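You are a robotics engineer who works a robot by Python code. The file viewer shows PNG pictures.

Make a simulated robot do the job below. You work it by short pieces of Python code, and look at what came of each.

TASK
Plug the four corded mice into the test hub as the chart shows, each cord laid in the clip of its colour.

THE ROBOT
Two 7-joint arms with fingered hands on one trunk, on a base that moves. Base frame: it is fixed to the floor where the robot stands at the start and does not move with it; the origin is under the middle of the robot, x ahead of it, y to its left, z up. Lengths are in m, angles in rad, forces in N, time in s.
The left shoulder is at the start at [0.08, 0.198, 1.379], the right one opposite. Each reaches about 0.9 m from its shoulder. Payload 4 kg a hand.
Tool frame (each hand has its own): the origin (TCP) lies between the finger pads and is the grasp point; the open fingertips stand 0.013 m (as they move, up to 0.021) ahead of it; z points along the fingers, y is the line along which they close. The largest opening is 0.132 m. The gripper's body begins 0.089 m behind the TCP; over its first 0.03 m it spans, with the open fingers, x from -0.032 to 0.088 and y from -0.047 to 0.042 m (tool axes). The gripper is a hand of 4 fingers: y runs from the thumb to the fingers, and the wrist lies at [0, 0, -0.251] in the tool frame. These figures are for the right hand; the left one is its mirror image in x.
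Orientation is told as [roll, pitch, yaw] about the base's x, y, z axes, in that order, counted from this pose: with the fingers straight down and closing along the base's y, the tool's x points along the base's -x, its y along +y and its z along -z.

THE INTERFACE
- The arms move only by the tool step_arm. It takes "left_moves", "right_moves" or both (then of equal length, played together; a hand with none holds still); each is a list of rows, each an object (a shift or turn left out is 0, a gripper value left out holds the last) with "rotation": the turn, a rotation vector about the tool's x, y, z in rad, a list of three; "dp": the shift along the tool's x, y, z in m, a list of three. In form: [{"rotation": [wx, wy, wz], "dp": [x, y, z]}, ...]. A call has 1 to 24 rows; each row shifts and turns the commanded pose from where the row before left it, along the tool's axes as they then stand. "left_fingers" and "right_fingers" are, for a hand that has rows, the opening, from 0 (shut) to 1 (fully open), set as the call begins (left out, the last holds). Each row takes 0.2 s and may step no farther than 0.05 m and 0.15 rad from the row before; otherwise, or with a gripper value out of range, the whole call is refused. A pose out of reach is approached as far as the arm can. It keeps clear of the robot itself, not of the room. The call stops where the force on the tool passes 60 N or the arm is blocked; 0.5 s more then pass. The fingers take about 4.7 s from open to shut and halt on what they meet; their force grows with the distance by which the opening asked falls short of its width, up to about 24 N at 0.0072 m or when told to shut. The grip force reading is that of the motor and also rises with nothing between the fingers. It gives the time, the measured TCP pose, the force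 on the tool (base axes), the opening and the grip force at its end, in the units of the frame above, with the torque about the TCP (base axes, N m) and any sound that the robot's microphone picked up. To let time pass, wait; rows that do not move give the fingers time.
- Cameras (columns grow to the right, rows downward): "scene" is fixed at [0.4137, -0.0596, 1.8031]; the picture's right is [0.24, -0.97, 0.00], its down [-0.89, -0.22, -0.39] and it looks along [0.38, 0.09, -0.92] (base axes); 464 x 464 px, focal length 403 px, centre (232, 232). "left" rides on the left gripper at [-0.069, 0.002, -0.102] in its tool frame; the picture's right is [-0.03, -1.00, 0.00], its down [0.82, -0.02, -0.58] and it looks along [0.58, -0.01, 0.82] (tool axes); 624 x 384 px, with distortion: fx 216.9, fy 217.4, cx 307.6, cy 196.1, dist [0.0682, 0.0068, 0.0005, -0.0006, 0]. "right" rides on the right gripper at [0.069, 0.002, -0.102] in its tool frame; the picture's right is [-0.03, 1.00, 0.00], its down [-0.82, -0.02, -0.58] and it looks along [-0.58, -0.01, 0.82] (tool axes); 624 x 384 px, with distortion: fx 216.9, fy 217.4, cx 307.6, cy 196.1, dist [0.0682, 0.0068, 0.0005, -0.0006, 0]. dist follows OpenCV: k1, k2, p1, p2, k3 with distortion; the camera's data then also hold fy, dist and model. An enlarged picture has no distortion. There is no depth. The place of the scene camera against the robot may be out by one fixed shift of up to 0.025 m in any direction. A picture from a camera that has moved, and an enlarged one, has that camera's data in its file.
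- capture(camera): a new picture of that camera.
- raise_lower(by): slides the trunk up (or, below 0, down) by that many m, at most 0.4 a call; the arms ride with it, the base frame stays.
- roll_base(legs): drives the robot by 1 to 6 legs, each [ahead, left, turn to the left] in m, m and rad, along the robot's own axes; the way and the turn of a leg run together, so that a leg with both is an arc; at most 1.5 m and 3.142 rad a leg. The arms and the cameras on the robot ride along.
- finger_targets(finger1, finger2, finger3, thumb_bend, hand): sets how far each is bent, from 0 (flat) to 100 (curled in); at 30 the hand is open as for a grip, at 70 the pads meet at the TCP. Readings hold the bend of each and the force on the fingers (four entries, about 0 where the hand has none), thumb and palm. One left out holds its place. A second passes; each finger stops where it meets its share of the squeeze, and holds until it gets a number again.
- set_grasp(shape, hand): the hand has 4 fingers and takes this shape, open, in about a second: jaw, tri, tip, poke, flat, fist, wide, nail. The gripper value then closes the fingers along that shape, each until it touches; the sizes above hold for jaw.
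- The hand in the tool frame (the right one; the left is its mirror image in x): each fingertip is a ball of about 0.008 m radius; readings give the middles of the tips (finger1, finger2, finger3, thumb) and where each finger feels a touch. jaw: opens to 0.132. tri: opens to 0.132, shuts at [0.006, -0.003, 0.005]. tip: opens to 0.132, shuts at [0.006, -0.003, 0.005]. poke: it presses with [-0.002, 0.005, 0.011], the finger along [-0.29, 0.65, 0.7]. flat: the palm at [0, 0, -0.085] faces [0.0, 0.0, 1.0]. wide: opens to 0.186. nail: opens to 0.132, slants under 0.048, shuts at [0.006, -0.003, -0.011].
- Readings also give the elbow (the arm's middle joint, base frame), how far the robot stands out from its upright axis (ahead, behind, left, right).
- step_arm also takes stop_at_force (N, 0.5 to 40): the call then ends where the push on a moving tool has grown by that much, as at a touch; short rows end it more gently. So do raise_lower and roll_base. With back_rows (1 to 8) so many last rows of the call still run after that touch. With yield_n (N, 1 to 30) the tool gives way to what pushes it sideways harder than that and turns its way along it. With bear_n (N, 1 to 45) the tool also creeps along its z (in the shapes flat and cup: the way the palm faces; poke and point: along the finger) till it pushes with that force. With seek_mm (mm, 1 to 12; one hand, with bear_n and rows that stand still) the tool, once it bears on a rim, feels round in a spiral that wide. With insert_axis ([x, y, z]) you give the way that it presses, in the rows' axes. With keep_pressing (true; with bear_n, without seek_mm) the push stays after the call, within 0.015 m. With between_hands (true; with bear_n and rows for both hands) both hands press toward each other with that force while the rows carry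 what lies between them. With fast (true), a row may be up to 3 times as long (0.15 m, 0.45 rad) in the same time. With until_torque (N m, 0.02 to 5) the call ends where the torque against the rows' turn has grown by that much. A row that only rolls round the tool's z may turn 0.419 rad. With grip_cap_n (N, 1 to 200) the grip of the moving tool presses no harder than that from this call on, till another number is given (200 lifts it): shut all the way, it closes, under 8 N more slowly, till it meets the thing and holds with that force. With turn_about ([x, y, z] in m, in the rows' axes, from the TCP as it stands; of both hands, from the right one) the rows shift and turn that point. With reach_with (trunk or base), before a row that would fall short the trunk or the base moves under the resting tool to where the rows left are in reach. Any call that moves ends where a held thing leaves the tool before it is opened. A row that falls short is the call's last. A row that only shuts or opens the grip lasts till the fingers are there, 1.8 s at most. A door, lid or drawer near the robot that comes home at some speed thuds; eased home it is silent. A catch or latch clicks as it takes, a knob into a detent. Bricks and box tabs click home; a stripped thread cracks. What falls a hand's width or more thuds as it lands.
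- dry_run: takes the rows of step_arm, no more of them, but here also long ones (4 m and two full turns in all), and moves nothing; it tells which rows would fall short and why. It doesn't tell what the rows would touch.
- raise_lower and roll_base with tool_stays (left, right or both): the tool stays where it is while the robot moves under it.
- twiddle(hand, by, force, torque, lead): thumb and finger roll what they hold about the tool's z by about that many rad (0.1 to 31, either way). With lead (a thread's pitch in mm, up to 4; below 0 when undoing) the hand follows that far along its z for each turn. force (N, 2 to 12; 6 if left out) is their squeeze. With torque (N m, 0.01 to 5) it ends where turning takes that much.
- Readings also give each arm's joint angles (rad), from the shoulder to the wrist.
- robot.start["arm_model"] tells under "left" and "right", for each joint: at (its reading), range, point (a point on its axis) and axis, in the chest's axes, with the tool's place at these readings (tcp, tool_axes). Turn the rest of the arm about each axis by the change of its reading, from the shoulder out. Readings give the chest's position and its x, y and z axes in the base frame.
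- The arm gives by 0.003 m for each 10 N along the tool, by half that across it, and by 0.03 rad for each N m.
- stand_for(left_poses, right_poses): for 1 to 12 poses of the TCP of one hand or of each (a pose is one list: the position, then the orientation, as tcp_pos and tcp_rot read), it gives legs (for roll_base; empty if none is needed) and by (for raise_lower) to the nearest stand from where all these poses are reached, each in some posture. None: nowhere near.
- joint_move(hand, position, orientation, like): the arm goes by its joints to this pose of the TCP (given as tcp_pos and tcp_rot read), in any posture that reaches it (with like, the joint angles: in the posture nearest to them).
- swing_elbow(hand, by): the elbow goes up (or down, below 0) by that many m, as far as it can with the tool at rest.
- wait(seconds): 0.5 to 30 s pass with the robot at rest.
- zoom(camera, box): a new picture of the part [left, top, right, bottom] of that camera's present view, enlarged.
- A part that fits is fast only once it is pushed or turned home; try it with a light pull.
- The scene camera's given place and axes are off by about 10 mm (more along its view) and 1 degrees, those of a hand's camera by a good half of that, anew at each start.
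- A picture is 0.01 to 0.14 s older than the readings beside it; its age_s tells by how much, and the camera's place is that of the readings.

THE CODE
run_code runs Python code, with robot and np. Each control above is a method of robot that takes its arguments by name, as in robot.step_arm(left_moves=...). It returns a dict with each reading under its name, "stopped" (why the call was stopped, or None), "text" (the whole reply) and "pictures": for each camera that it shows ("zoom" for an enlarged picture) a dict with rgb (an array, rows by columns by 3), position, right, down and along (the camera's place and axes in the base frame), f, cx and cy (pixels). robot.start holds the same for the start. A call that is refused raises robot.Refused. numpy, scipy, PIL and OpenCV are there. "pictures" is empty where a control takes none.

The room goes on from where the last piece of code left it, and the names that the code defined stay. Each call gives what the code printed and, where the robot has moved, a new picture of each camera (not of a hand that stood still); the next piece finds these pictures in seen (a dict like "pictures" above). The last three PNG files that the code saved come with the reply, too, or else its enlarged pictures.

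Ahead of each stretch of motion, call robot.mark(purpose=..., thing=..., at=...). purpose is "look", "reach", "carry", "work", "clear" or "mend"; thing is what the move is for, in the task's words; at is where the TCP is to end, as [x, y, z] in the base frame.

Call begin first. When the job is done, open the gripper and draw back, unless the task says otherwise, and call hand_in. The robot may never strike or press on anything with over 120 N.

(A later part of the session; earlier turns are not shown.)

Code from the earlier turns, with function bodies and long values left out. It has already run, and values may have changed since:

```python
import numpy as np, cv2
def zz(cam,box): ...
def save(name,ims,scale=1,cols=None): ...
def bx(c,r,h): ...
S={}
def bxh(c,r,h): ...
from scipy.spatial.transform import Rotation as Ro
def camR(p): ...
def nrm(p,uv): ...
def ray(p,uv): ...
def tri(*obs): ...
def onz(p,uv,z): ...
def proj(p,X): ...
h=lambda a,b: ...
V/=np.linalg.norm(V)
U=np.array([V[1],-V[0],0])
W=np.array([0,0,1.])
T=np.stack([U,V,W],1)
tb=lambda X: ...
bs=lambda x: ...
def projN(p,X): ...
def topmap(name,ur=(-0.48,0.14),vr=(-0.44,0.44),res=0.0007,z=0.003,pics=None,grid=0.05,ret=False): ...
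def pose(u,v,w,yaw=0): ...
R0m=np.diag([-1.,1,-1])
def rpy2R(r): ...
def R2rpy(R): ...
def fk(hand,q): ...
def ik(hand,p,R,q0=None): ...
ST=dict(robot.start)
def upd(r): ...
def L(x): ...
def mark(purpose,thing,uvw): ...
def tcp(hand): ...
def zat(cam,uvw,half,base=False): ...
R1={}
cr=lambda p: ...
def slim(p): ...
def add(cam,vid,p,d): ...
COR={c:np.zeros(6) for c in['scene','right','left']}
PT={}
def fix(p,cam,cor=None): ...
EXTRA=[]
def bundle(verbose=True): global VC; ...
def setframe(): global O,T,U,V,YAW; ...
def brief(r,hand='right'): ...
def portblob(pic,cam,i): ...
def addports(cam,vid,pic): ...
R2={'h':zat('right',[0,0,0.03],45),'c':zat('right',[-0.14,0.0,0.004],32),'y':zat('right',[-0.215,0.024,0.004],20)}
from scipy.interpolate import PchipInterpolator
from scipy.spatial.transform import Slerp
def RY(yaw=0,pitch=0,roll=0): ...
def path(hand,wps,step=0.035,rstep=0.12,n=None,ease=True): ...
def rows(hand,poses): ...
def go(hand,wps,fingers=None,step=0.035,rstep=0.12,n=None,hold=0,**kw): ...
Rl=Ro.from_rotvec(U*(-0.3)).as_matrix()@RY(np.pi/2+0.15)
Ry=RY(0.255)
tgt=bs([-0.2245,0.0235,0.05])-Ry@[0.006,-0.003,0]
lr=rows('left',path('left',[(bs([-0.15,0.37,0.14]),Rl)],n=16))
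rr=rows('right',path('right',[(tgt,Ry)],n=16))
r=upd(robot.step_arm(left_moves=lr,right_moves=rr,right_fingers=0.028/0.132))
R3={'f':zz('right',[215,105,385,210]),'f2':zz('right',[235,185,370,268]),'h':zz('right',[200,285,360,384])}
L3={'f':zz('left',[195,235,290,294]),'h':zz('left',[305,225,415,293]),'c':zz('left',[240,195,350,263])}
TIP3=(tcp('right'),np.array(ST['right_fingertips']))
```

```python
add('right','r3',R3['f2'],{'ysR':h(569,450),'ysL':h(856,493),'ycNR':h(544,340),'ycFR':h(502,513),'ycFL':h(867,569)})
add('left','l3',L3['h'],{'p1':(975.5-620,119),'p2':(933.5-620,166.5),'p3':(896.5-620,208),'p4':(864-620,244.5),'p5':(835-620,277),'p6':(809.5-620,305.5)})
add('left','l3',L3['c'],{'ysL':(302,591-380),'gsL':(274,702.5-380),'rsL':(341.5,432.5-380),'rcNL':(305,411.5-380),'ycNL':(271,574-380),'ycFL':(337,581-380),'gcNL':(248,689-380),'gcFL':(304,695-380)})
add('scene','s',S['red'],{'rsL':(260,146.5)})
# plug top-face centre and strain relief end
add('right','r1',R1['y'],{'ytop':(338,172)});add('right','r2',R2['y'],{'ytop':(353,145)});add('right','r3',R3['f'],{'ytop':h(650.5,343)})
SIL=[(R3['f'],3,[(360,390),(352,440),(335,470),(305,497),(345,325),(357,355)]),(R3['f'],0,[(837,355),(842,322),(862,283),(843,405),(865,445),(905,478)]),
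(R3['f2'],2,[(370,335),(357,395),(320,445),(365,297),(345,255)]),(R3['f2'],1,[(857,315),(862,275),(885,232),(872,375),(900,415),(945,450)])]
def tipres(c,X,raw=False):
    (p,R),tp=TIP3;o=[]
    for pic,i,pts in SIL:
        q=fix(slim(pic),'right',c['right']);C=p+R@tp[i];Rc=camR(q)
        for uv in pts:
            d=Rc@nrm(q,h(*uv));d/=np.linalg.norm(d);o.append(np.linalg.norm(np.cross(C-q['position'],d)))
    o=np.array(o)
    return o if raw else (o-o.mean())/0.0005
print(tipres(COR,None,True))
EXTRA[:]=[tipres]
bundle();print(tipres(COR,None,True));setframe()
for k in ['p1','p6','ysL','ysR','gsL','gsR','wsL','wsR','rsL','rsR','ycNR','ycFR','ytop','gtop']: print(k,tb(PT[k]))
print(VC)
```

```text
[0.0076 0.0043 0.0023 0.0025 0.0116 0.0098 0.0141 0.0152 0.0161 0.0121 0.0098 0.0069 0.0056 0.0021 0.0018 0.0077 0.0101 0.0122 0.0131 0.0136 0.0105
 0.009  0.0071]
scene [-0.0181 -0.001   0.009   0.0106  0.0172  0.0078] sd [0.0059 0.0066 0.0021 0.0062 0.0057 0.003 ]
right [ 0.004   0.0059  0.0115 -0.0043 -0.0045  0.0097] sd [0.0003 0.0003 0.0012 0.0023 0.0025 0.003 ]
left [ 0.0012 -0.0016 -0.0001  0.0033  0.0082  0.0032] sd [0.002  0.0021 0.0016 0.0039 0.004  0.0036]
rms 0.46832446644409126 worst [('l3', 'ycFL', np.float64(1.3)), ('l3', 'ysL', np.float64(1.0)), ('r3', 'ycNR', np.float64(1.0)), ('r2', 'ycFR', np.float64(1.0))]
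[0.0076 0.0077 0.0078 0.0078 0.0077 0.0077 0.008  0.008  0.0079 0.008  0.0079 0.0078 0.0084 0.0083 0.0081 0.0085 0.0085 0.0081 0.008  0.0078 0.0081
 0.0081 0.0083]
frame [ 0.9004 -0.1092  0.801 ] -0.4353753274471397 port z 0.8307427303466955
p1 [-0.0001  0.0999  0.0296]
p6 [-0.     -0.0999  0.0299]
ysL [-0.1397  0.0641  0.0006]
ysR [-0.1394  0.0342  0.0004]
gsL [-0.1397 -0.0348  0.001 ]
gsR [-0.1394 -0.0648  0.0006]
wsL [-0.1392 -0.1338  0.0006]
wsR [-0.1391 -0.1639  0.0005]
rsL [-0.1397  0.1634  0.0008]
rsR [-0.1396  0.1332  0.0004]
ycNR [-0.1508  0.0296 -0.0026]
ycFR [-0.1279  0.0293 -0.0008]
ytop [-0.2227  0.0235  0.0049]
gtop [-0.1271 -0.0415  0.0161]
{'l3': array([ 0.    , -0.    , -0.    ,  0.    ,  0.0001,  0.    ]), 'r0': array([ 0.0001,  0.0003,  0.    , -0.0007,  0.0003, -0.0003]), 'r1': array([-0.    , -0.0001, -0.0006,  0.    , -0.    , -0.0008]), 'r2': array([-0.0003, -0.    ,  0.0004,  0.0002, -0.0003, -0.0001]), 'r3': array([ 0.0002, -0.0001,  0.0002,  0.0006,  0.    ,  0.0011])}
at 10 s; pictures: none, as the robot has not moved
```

```python
ZT=0.798;setframe()
q=fix(fix(R3['f'],'right'),'right',VC['r3'])
cs=np.array([tb(onz(q,h(*uv),ZT+0.0075)) for uv in [(561,224),(737,222),(735,454),(573,455)]]);print(cs,cs.mean(0))
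a=tb(onz(q,h(645.5,90),ZT+0.004));b=tb(onz(q,h(655,520),ZT+0.0055));print(a,b,np.arctan2(b[1]-a[1],b[0]-a[0]),np.linalg.norm(b-a))
print('metal',[tb(onz(q,h(*uv),ZT+0.0062)) for uv in [(594,456),(715,454)]])
print('rear bottom',[tb(onz(q,h(*uv),ZT+0.0003)) for uv in [(567,195),(733,194)]])
print('cord',np.linalg.norm(onz(q,h(627,20),ZT+0.003)-onz(q,h(663,20),ZT+0.003)))
q=fix(fix(R3['f2'],'right'),'right',VC['r3'])
def onu(p,uv,u):
    o,d=ray(p,uv);o=tb(o);d=T.T@d;return o+d*(u-o[0])/d[0]
def onv(p,uv,v):
    o,d=ray(p,uv);o=tb(o);d=T.T@d;return o+d*(v-o[1])/d[1]
for uv in [(651,367),(719,377),(721,467),(689,497),(661,494),(763,385),(770,476),(803,517),(830,520),(829,394)]: print(uv,onu(q,h(*uv),-0.1513))
```

```text
frame [ 0.9004 -0.1092  0.798 ] -0.4353753274471397 port z 0.8307427303466955
[[-0.232   0.0132  0.0075]
 [-0.2356  0.0287  0.0075]
 [-0.2126  0.0341  0.0075]
 [-0.2091  0.0185  0.0075]] [-0.2223  0.0236  0.0075]
[-0.2443  0.0184  0.004 ] [-0.2024  0.0282  0.0055] 0.22984477213318594 0.04308923303541234
metal [array([-0.2087,  0.0206,  0.0062]), array([-0.2115,  0.0324,  0.0062])]
rear bottom [array([-0.2322,  0.0133,  0.0003]), array([-0.2357,  0.0286,  0.0003])]
cord 0.0031264523706816777
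(651, 367) [-0.1513  0.0401  0.0021]
(719, 377) [-0.1513  0.047   0.002 ]
(721, 467) [-0.1513  0.0469  0.0142]
(689, 497) [-0.1513  0.0437  0.0186]
(661, 494) [-0.1513  0.0411  0.0188]
(763, 385) [-0.1513  0.0514  0.0021]
(770, 476) [-0.1513  0.0516  0.0144]
(803, 517) [-0.1513  0.0545  0.019 ]
(830, 520) [-0.1513  0.0571  0.0188]
(829, 394) [-0.1513  0.0582  0.0019]
at 10 s; pictures: none, as the robot has not moved
```

```python
FP=np.array([-0.018,0,-0.003])   # lowest point between the front fingertips, tool frame
def at(u,v,w,yaw=0,pitch=0,off=None,roll=0):
    R=RY(yaw,pitch,roll);return (bs([u,v,w])-R@(FP if off is None else off),R)
yw=0.229;g=np.array([-0.2223,0.0236])-0.002*np.array([np.cos(yw),np.sin(yw)])
w=at(g[0],g[1],0.006,yw)
robot.mark(purpose='reach',thing='yellow mouse plug',at=L(at(g[0],g[1],0,yw)[0]))
go('right',[at(g[0],g[1],0.02,yw),w],step=0.02)
q=fix(zat('right',[g[0],g[1],0.005],45),'right')
im=q['rgb'].copy();p,R=tcp('right')
for t in ST['right_fingertips']:
    c=proj(q,p+R@t);cv2.circle(im,(int(c[0]),int(c[1])),3,(255,0,0),-1);print(tb(p+R@t))
save('a.png',[im],scale=2)
```

```text
t 11.1 stopped: None | uvw [-0.2399  0.0193  0.0033] rpy [-0.002   0.004   0.2384] | F [-0.2172  0.2298  0.1   ] | gap 0.0271 grip 0.0 [0.0, 0.1, 0.1, 0.0, 0.0, 0.0]
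    right joints allow a turn about the tool's z of: [1.745, -4.363]
[-0.2619  0.0361  0.0136]
[-0.2278  0.0446  0.0144]
[-0.2164  0.0021  0.0143]
[-0.2513 -0.0062  0.0135]
at 11 s; pictures: scene, right, a.png
```

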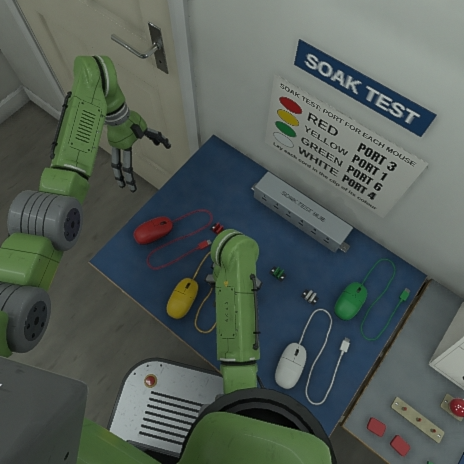

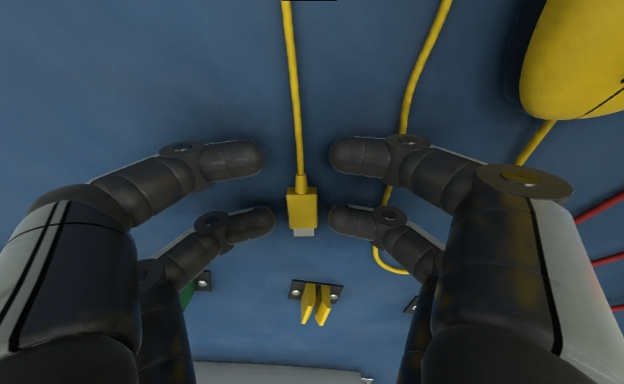

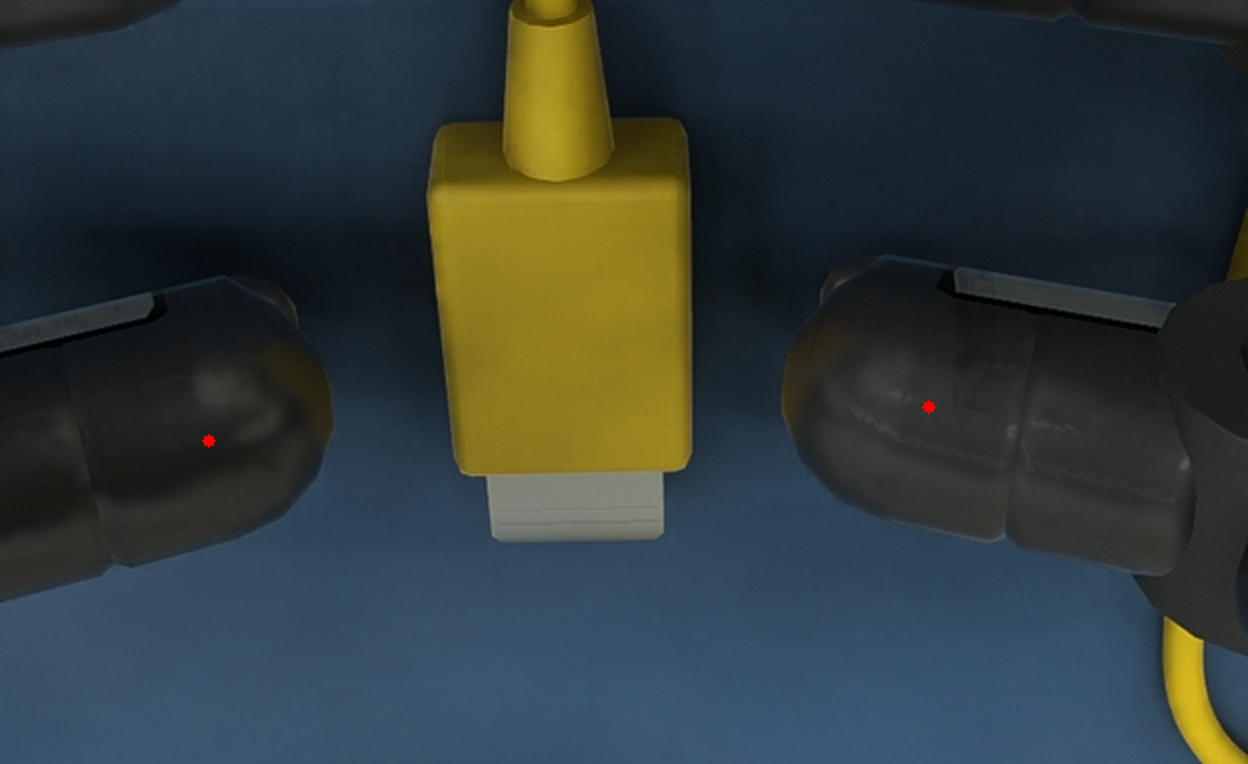

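```python
q3=fix(fix(R3['f'],'right'),'right',VC['r3'])
print(tb(tri((q,h(574,472)),(q3,h(654,454)))[0]),tb(tri((q,h(577,540)),(q3,h(655,520)))[0]))
print([tb(onz(q,h(*uv),ZT+0.0075)) for uv in [(428,192),(691,186),(692,470),(456,475)]])
PIT=0.03
go('right',[at(g[0],g[1],0.003,yw,PIT),at(g[0],g[1],-0.006,yw,PIT)],step=0.0015,stop_at_force=3)
p,R=tcp('right');print([tb(p+R@t) for t in ST['right_fingertips']])
```

```text
[-0.2097  0.0263  0.0052] [-0.2008  0.0282  0.0028]
[array([-0.2328,  0.0128,  0.0075]), array([-0.2363,  0.0282,  0.0075]), array([-0.2136,  0.0334,  0.0075]), array([-0.21  ,  0.0179,  0.0075])]
t 13.0 stopped: stopped in row 7 (right hand): the force on the tool changed by as much as was asked; the commanded pose now lies on the row's line, as far along as the tool got | uvw [-0.2432  0.0187 -0.0005] rpy [0.     0.027  0.2234] | F [0.0126 0.447  1.9   ] | gap 0.0277 grip 0.0 [0.0, 0.8, 0.8, 0.1, 0.0, 0.0]
    right joints allow a turn about the tool's z of: [1.92, -4.363]
    stopped in row 7 (right hand): the force on the tool changed by as much as was asked; the commanded pose now lies on the row's line, as far along as the tool got
[array([-0.2648,  0.0359,  0.0103]), array([-0.2306,  0.0438,  0.0102]), array([-0.2198,  0.0012,  0.01  ]), array([-0.2548, -0.0066,  0.0101])]
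at 13 s; pictures: scene, right
```

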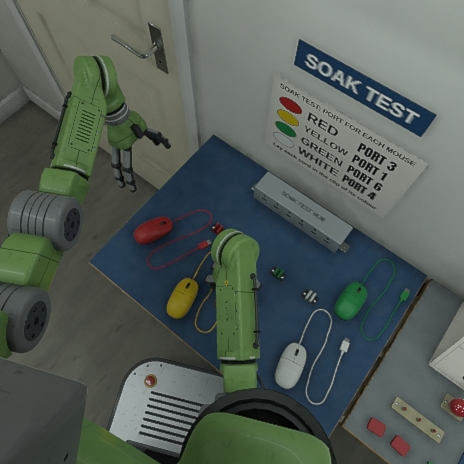

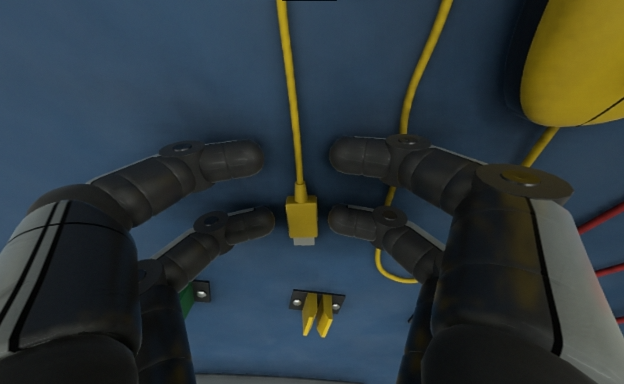

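```python
print([l for l in ST['text'].splitlines() if l.startswith('right')])
r=upd(robot.step_arm(right_moves=[{'dp':[0,0,0]}]*7,right_fingers=0,grip_cap_n=5,bear_n=3));brief(r)
print([l for l in ST['text'].splitlines() if l.startswith('right')])
p,R=tcp('right');print([tb(p+R@t) for t in ST['right_fingertips']])
a=zz('right',[200,128,408,256]);b=zat('left',[-0.235,0.02,0.015],22)
save('a.png',[a],scale=2);save('b.png',[b['rgb'][::-1,::-1]],scale=2)
```

```text
['right_tcp_pos: [0.6878, 0.0104, 0.7975]', 'right_tcp_rot: [0.0, 0.027, -0.212]', 'right_force: [0.2, 0.4, 1.9]', 'right_moment: [0.0, -0.02, -0.02]', 'right_finger_gap: 0.0277', 'right_grip_force: 0.0', 'right_shape: nail', 'right_bend: [67.0, 67.0, 67.0, 51.0]', 'right_finger forces: [0.0, 0.8, 0.8, 0.1, 0.0, 0.0]', 'right_fingertips: [[0.0175, 0.0215, -0.0103], [-0.0176, 0.0217, -0.0112], [-0.0187, -0.0223, -0.011], [0.0172, -0.0221, -0.0101]]', 'right_touch: [-, [-0.0234, 0.0168, -0.0028], [-0.0232, -0.0166, -0.0029], -]', 'right_joint angles: [-0.264, -0.464, 0.894, 1.332, 2.356, 2.232, 1.25]', 'right_elbow: [0.3946, -0.0693, 1.0247]', "right joints allow a turn about the tool's z of: [1.92, -4.363]"]
t 16.1 stopped: None | uvw [-0.2431  0.0188 -0.0021] rpy [-0.001   0.029   0.2224] | F [0.6769 0.2046 4.6   ] | gap 0.0043 grip 5.3 [0.9, 4.7, 5.3, 0.1, 1.6, 0.0]
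    right joints allow a turn about the tool's z of: [1.92, -4.363]
['right_tcp_pos: [0.6879, 0.0104, 0.7959]', 'right_tcp_rot: [-0.001, 0.029, -0.213]', 'right_force: [0.7, -0.1, 4.6]', 'right_mean force: [0.04, 0.22, 2.5]', 'right_moment: [0.0, 0.05, 0.01]', 'right_finger_gap: 0.0043', 'right_grip_force: 5.3', 'right_shape: nail', 'right_bend: [76.0, 72.0, 72.0, 61.0]', 'right_finger forces: [0.9, 4.7, 5.3, 0.1, 1.6, 0.0]', 'right_fingertips: [[0.0186, 0.0045, -0.0097], [-0.0182, 0.0136, -0.0113], [-0.0175, -0.0144, -0.0117], [0.018, -0.0087, -0.0104]]', 'right_touch: [[0.0181, 0.0054, -0.0026], [-0.0192, 0.0082, -0.0104], [-0.0172, -0.0091, -0.0104], [0.0164, -0.0068, -0.0034]]', 'right_joint angles: [-0.262, -0.463, 0.892, 1.33, 2.358, 2.231, 1.251]', 'right_elbow: [0.3946, -0.0693, 1.0247]', "right joints allow a turn about the tool's z of: [1.92, -4.363]"]
[array([-0.262 ,  0.0191,  0.0081]), array([-0.2281,  0.0361,  0.0087]), array([-0.2226,  0.0087,  0.0091]), array([-0.2585,  0.0064,  0.0088])]
at 16 s; pictures: scene, right, a.png, b.png
```

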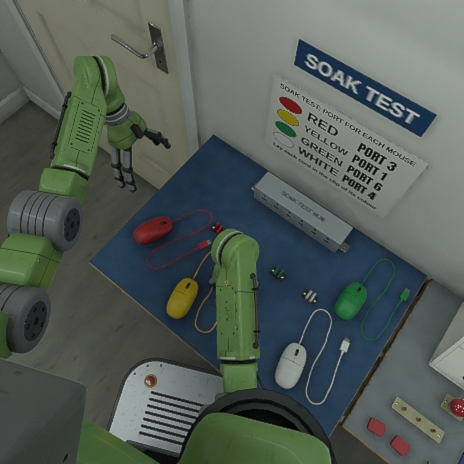

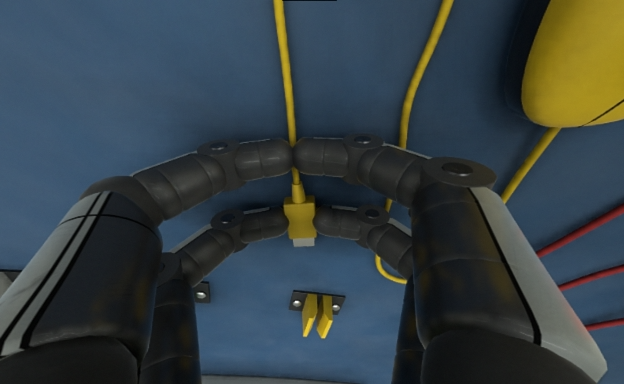

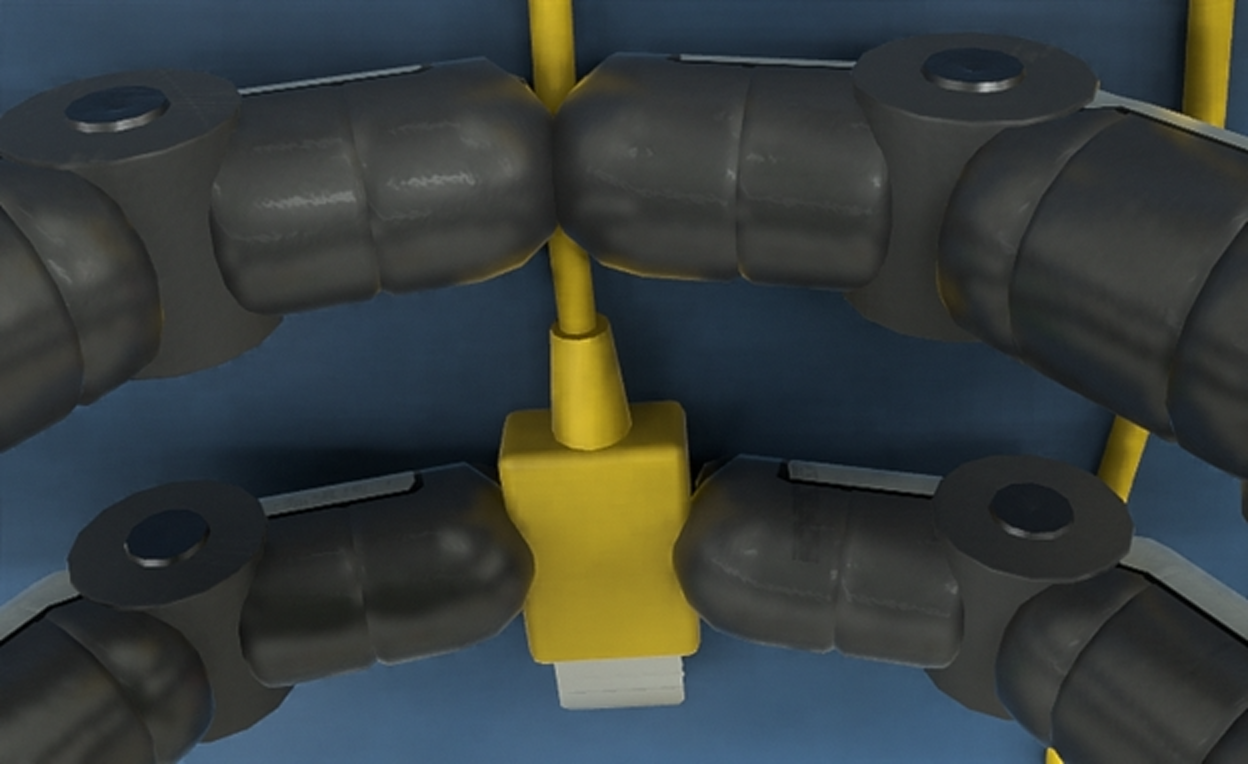

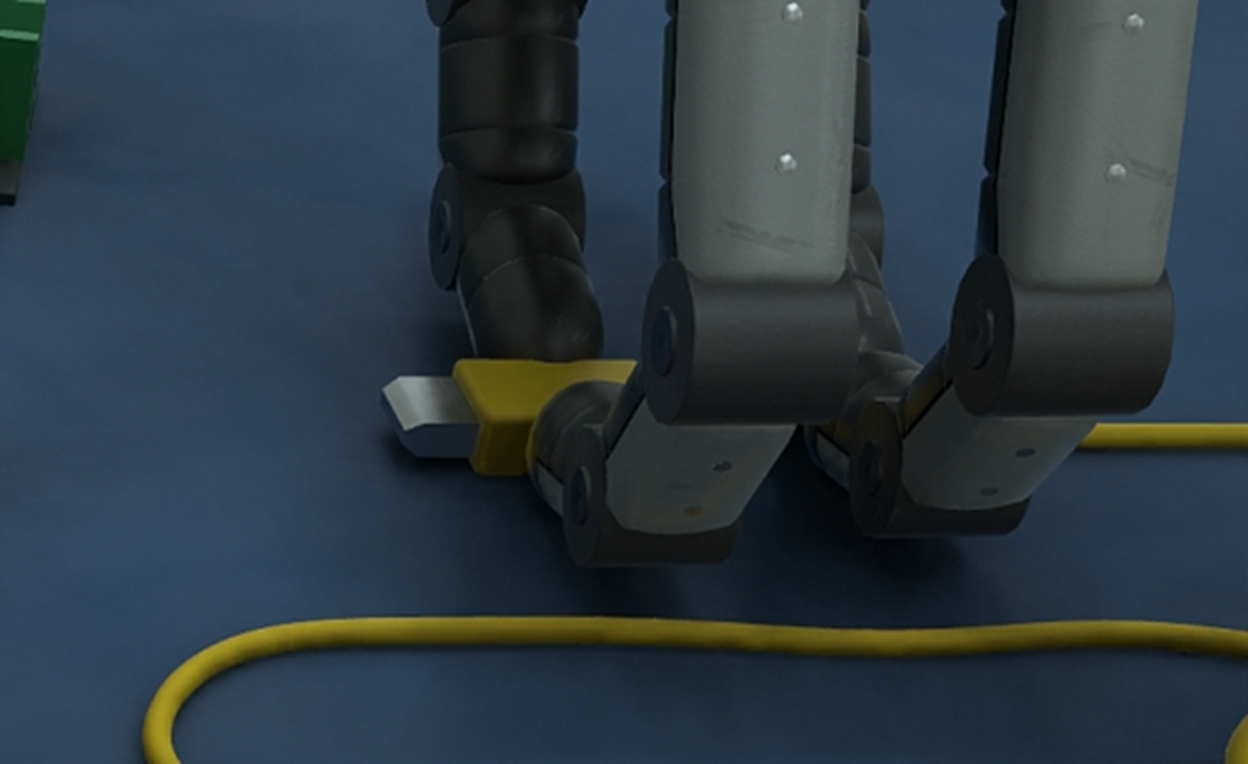

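```python
GY0=(fix(a,'right'),tcp('right'))
def touch(hand='right'): print('tips',ST[hand+'_fingertips'],'\n',[l for l in ST['text'].splitlines() if l.startswith(hand+'_touch')])
def pinch():
    p,R=tcp('right');return tb(p+R@FP)
def look(halfL=22,dL=(0,0,0.008)):
    global A_,B_
    A_=zz('right',[200,148,408,276]);B_=zat('left',pinch()+dL,halfL)
    save('a.png',[A_],scale=2);save('b.png',[B_['rgb'][::-1,::-1]],scale=2)
CV={'red':0.1483,'yellow':0.0492,'green':-0.0498,'white':-0.1488}
robot.mark(purpose='carry',thing='yellow mouse plug and cord',at=L(at(-0.08,CV['yellow'],0.004,0,PIT)[0]))
p=pinch()
go('right',[at(p[0],p[1],0.016,yw,PIT),at(-0.205,0.032,0.027,0.2,PIT),at(-0.18,0.046,0.028,0.1,PIT)],step=0.01)
touch();look(30)
```

```text
t 18.4 stopped: None | uvw [-0.1982  0.0453  0.0244] rpy [0.001  0.026  0.1054] | F [0.1392 0.175  0.3   ] | gap 0.004 grip 4.7 [0.0, 4.0, 4.1, 0.0, 0.0, 0.0]
    right joints allow a turn about the tool's z of: [1.92, -4.538]
tips [[0.0186, 0.0045, -0.0097], [-0.0182, 0.0136, -0.0113], [-0.0175, -0.0144, -0.0117], [0.018, -0.0087, -0.0104]] 
 ['right_touch: [-, [-0.0189, 0.0075, -0.011], [-0.0179, -0.0082, -0.0106], -]']
at 18 s; pictures: scene, right, a.png, b.png
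```

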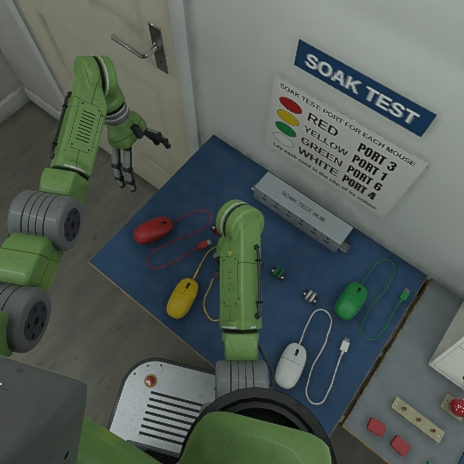

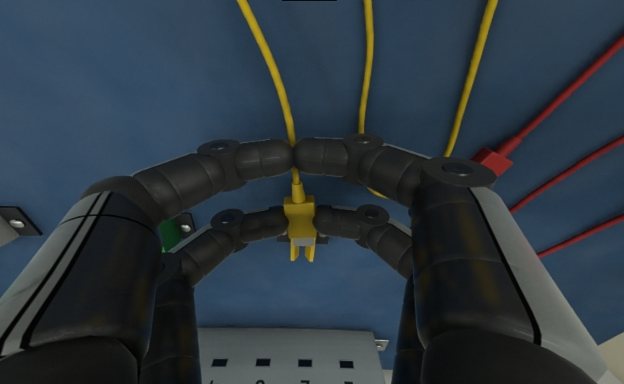

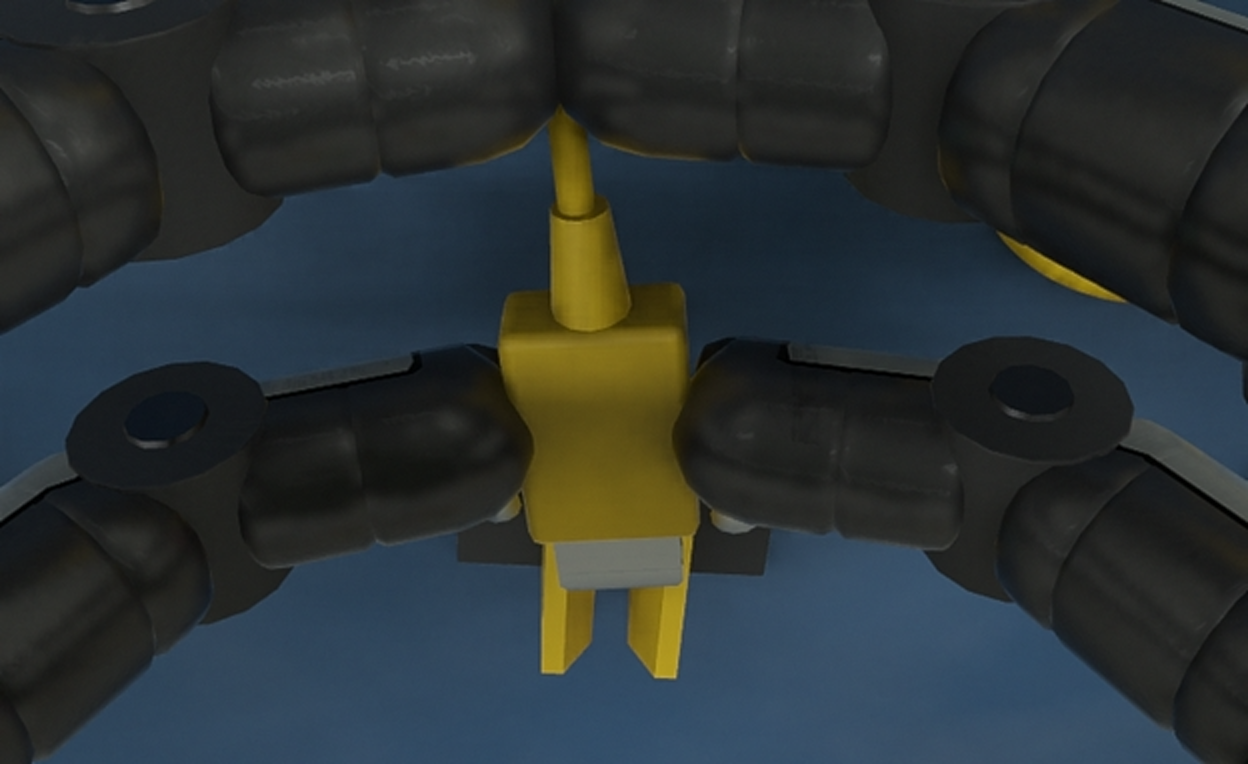

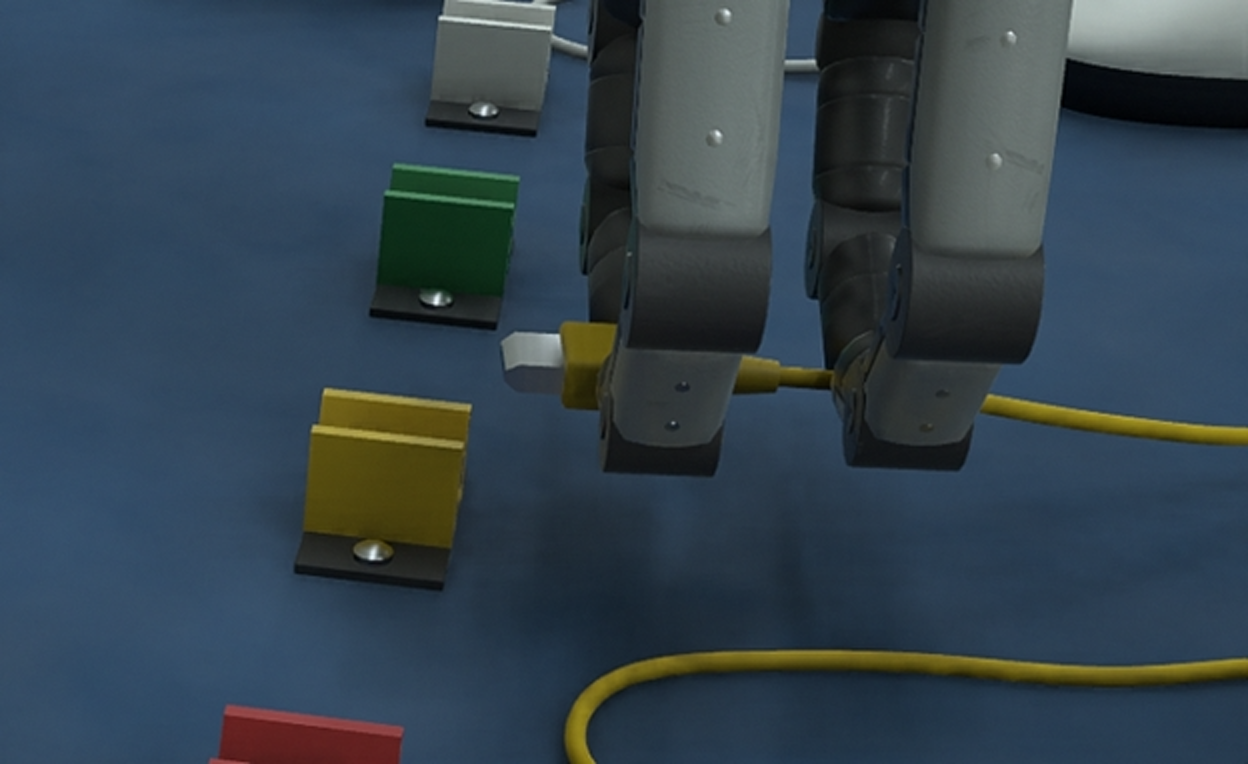

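```python
a=zat('left',[-0.26,0.03,0.02],45);b=zz('right',[110,0,470,222]);c=zat('scene',[-0.27,0.06,0],60)
save('a.png',[a['rgb'][::-1,::-1]],scale=2);save('b.png',[b],scale=2);save('c.png',[c],scale=1.5)
CA,CB=fix(a,'left'),fix(b,'right')
```

```text
at 18 s; pictures: a.png, b.png, c.png
```

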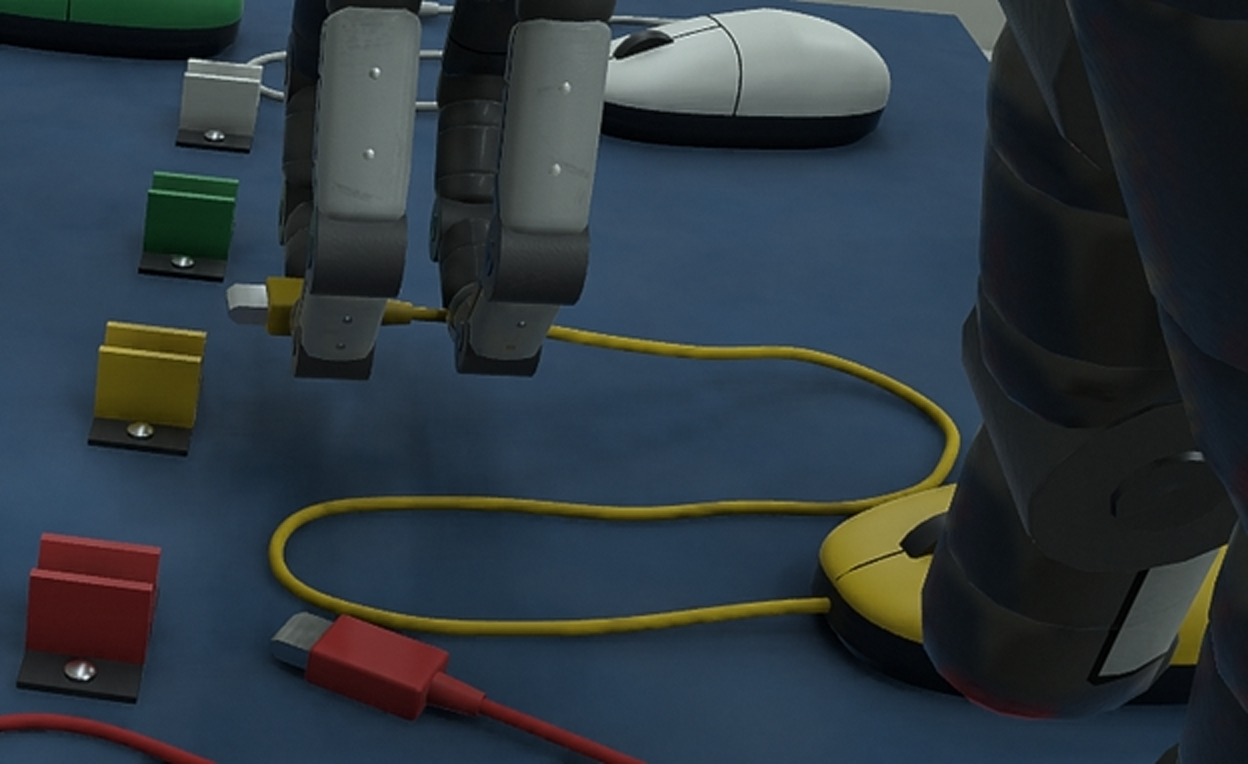

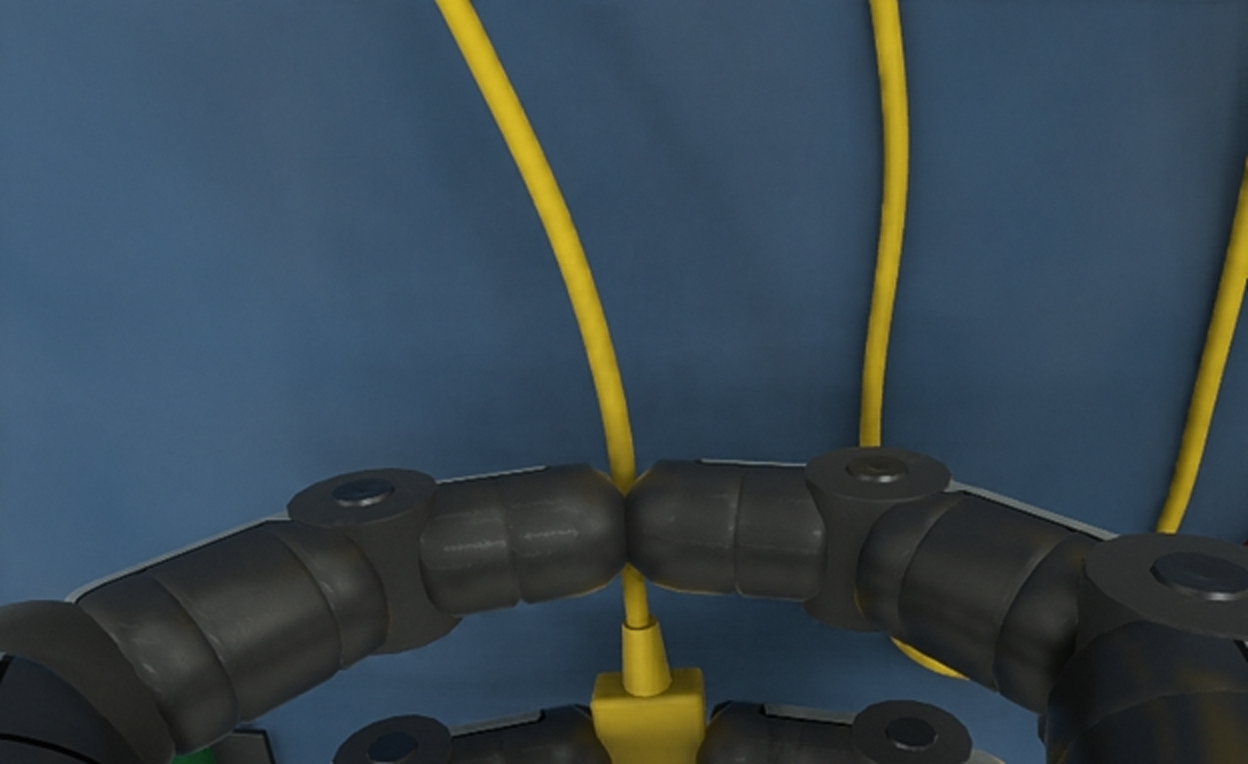

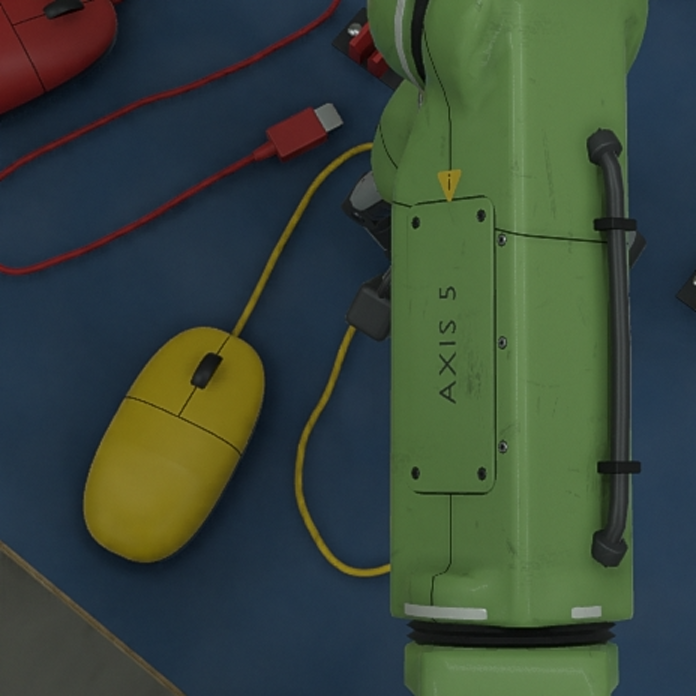

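```python
def hf(a,b,pic=None): return (624-a/2,382-b/2)
lp=np.array([(412,313),(445,316),(550,330),(600,341),(660,350),(720,353),(780,353),(830,360),(880,380)])
lp=np.array([np.interp(np.linspace(0,8,200),range(9),lp[:,i]) for i in(0,1)]).T
for uv in [(638,620),(623,480),(608,380),(580,280),(540,170),(500,85),(455,0)]:
    rs=[tri((CB,h(*uv)),(CA,hf(*x))) for x in lp];b=min(rs,key=lambda x:x[1][0]);print(tb(b[0]),round(b[1][0],4))
```

```text
[-0.1995  0.0437  0.0325] 0.0
[-0.2182  0.0411  0.0313] 0.0
[-0.2294  0.039   0.0301] 0.0001
[-0.2393  0.0356  0.0279] 0.0001
[-0.2489  0.0312  0.0251] 0.0001
[-0.2559  0.027   0.023 ] 0.0
[-0.2625  0.0226  0.0209] 0.0
at 18 s; pictures: none, as the robot has not moved
```

```python
go('right',[at(-0.078,0.0575,0.023,0.06,PIT)],step=0.018)
touch()
def look2(cv_):
    global A_,B_
    A_=zz('right',[140,40,460,237]);B_=zat('left',[-0.125,cv_,0.015],26)
    q=fix(A_,'right');im=cv2.resize(A_['rgb'],None,fx=2,fy=2,interpolation=cv2.INTER_CUBIC)
    for u in(-0.1513,-0.1277):
        c=proj(q,bs([u,cv_,0.021]))*2;cv2.circle(im,(int(c[0]),int(c[1])),4,(255,0,255),-1)
    save('a.png',[im]);save('b.png',[B_['rgb'][::-1,::-1]],scale=2)
look2(CV['yellow'])
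```

```text
t 20.3 stopped: None | uvw [-0.0962  0.0536  0.0208] rpy [0.003  0.034  0.0564] | F [ 0.3922 -0.369   1.7   ] | gap 0.004 grip 5.2 [0.0, 3.9, 4.0, 0.0, 0.1, 0.0]
    right joints allow a turn about the tool's z of: [1.745, -4.538]
tips [[0.0186, 0.0045, -0.0097], [-0.0182, 0.0136, -0.0113], [-0.0175, -0.0144, -0.0117], [0.0182, -0.0077, -0.0097]] 
 ['right_touch: [-, [-0.0193, 0.0089, -0.0112], [-0.0186, -0.0083, -0.0114], -]']
at 20 s; pictures: scene, right, a.png, b.png
```

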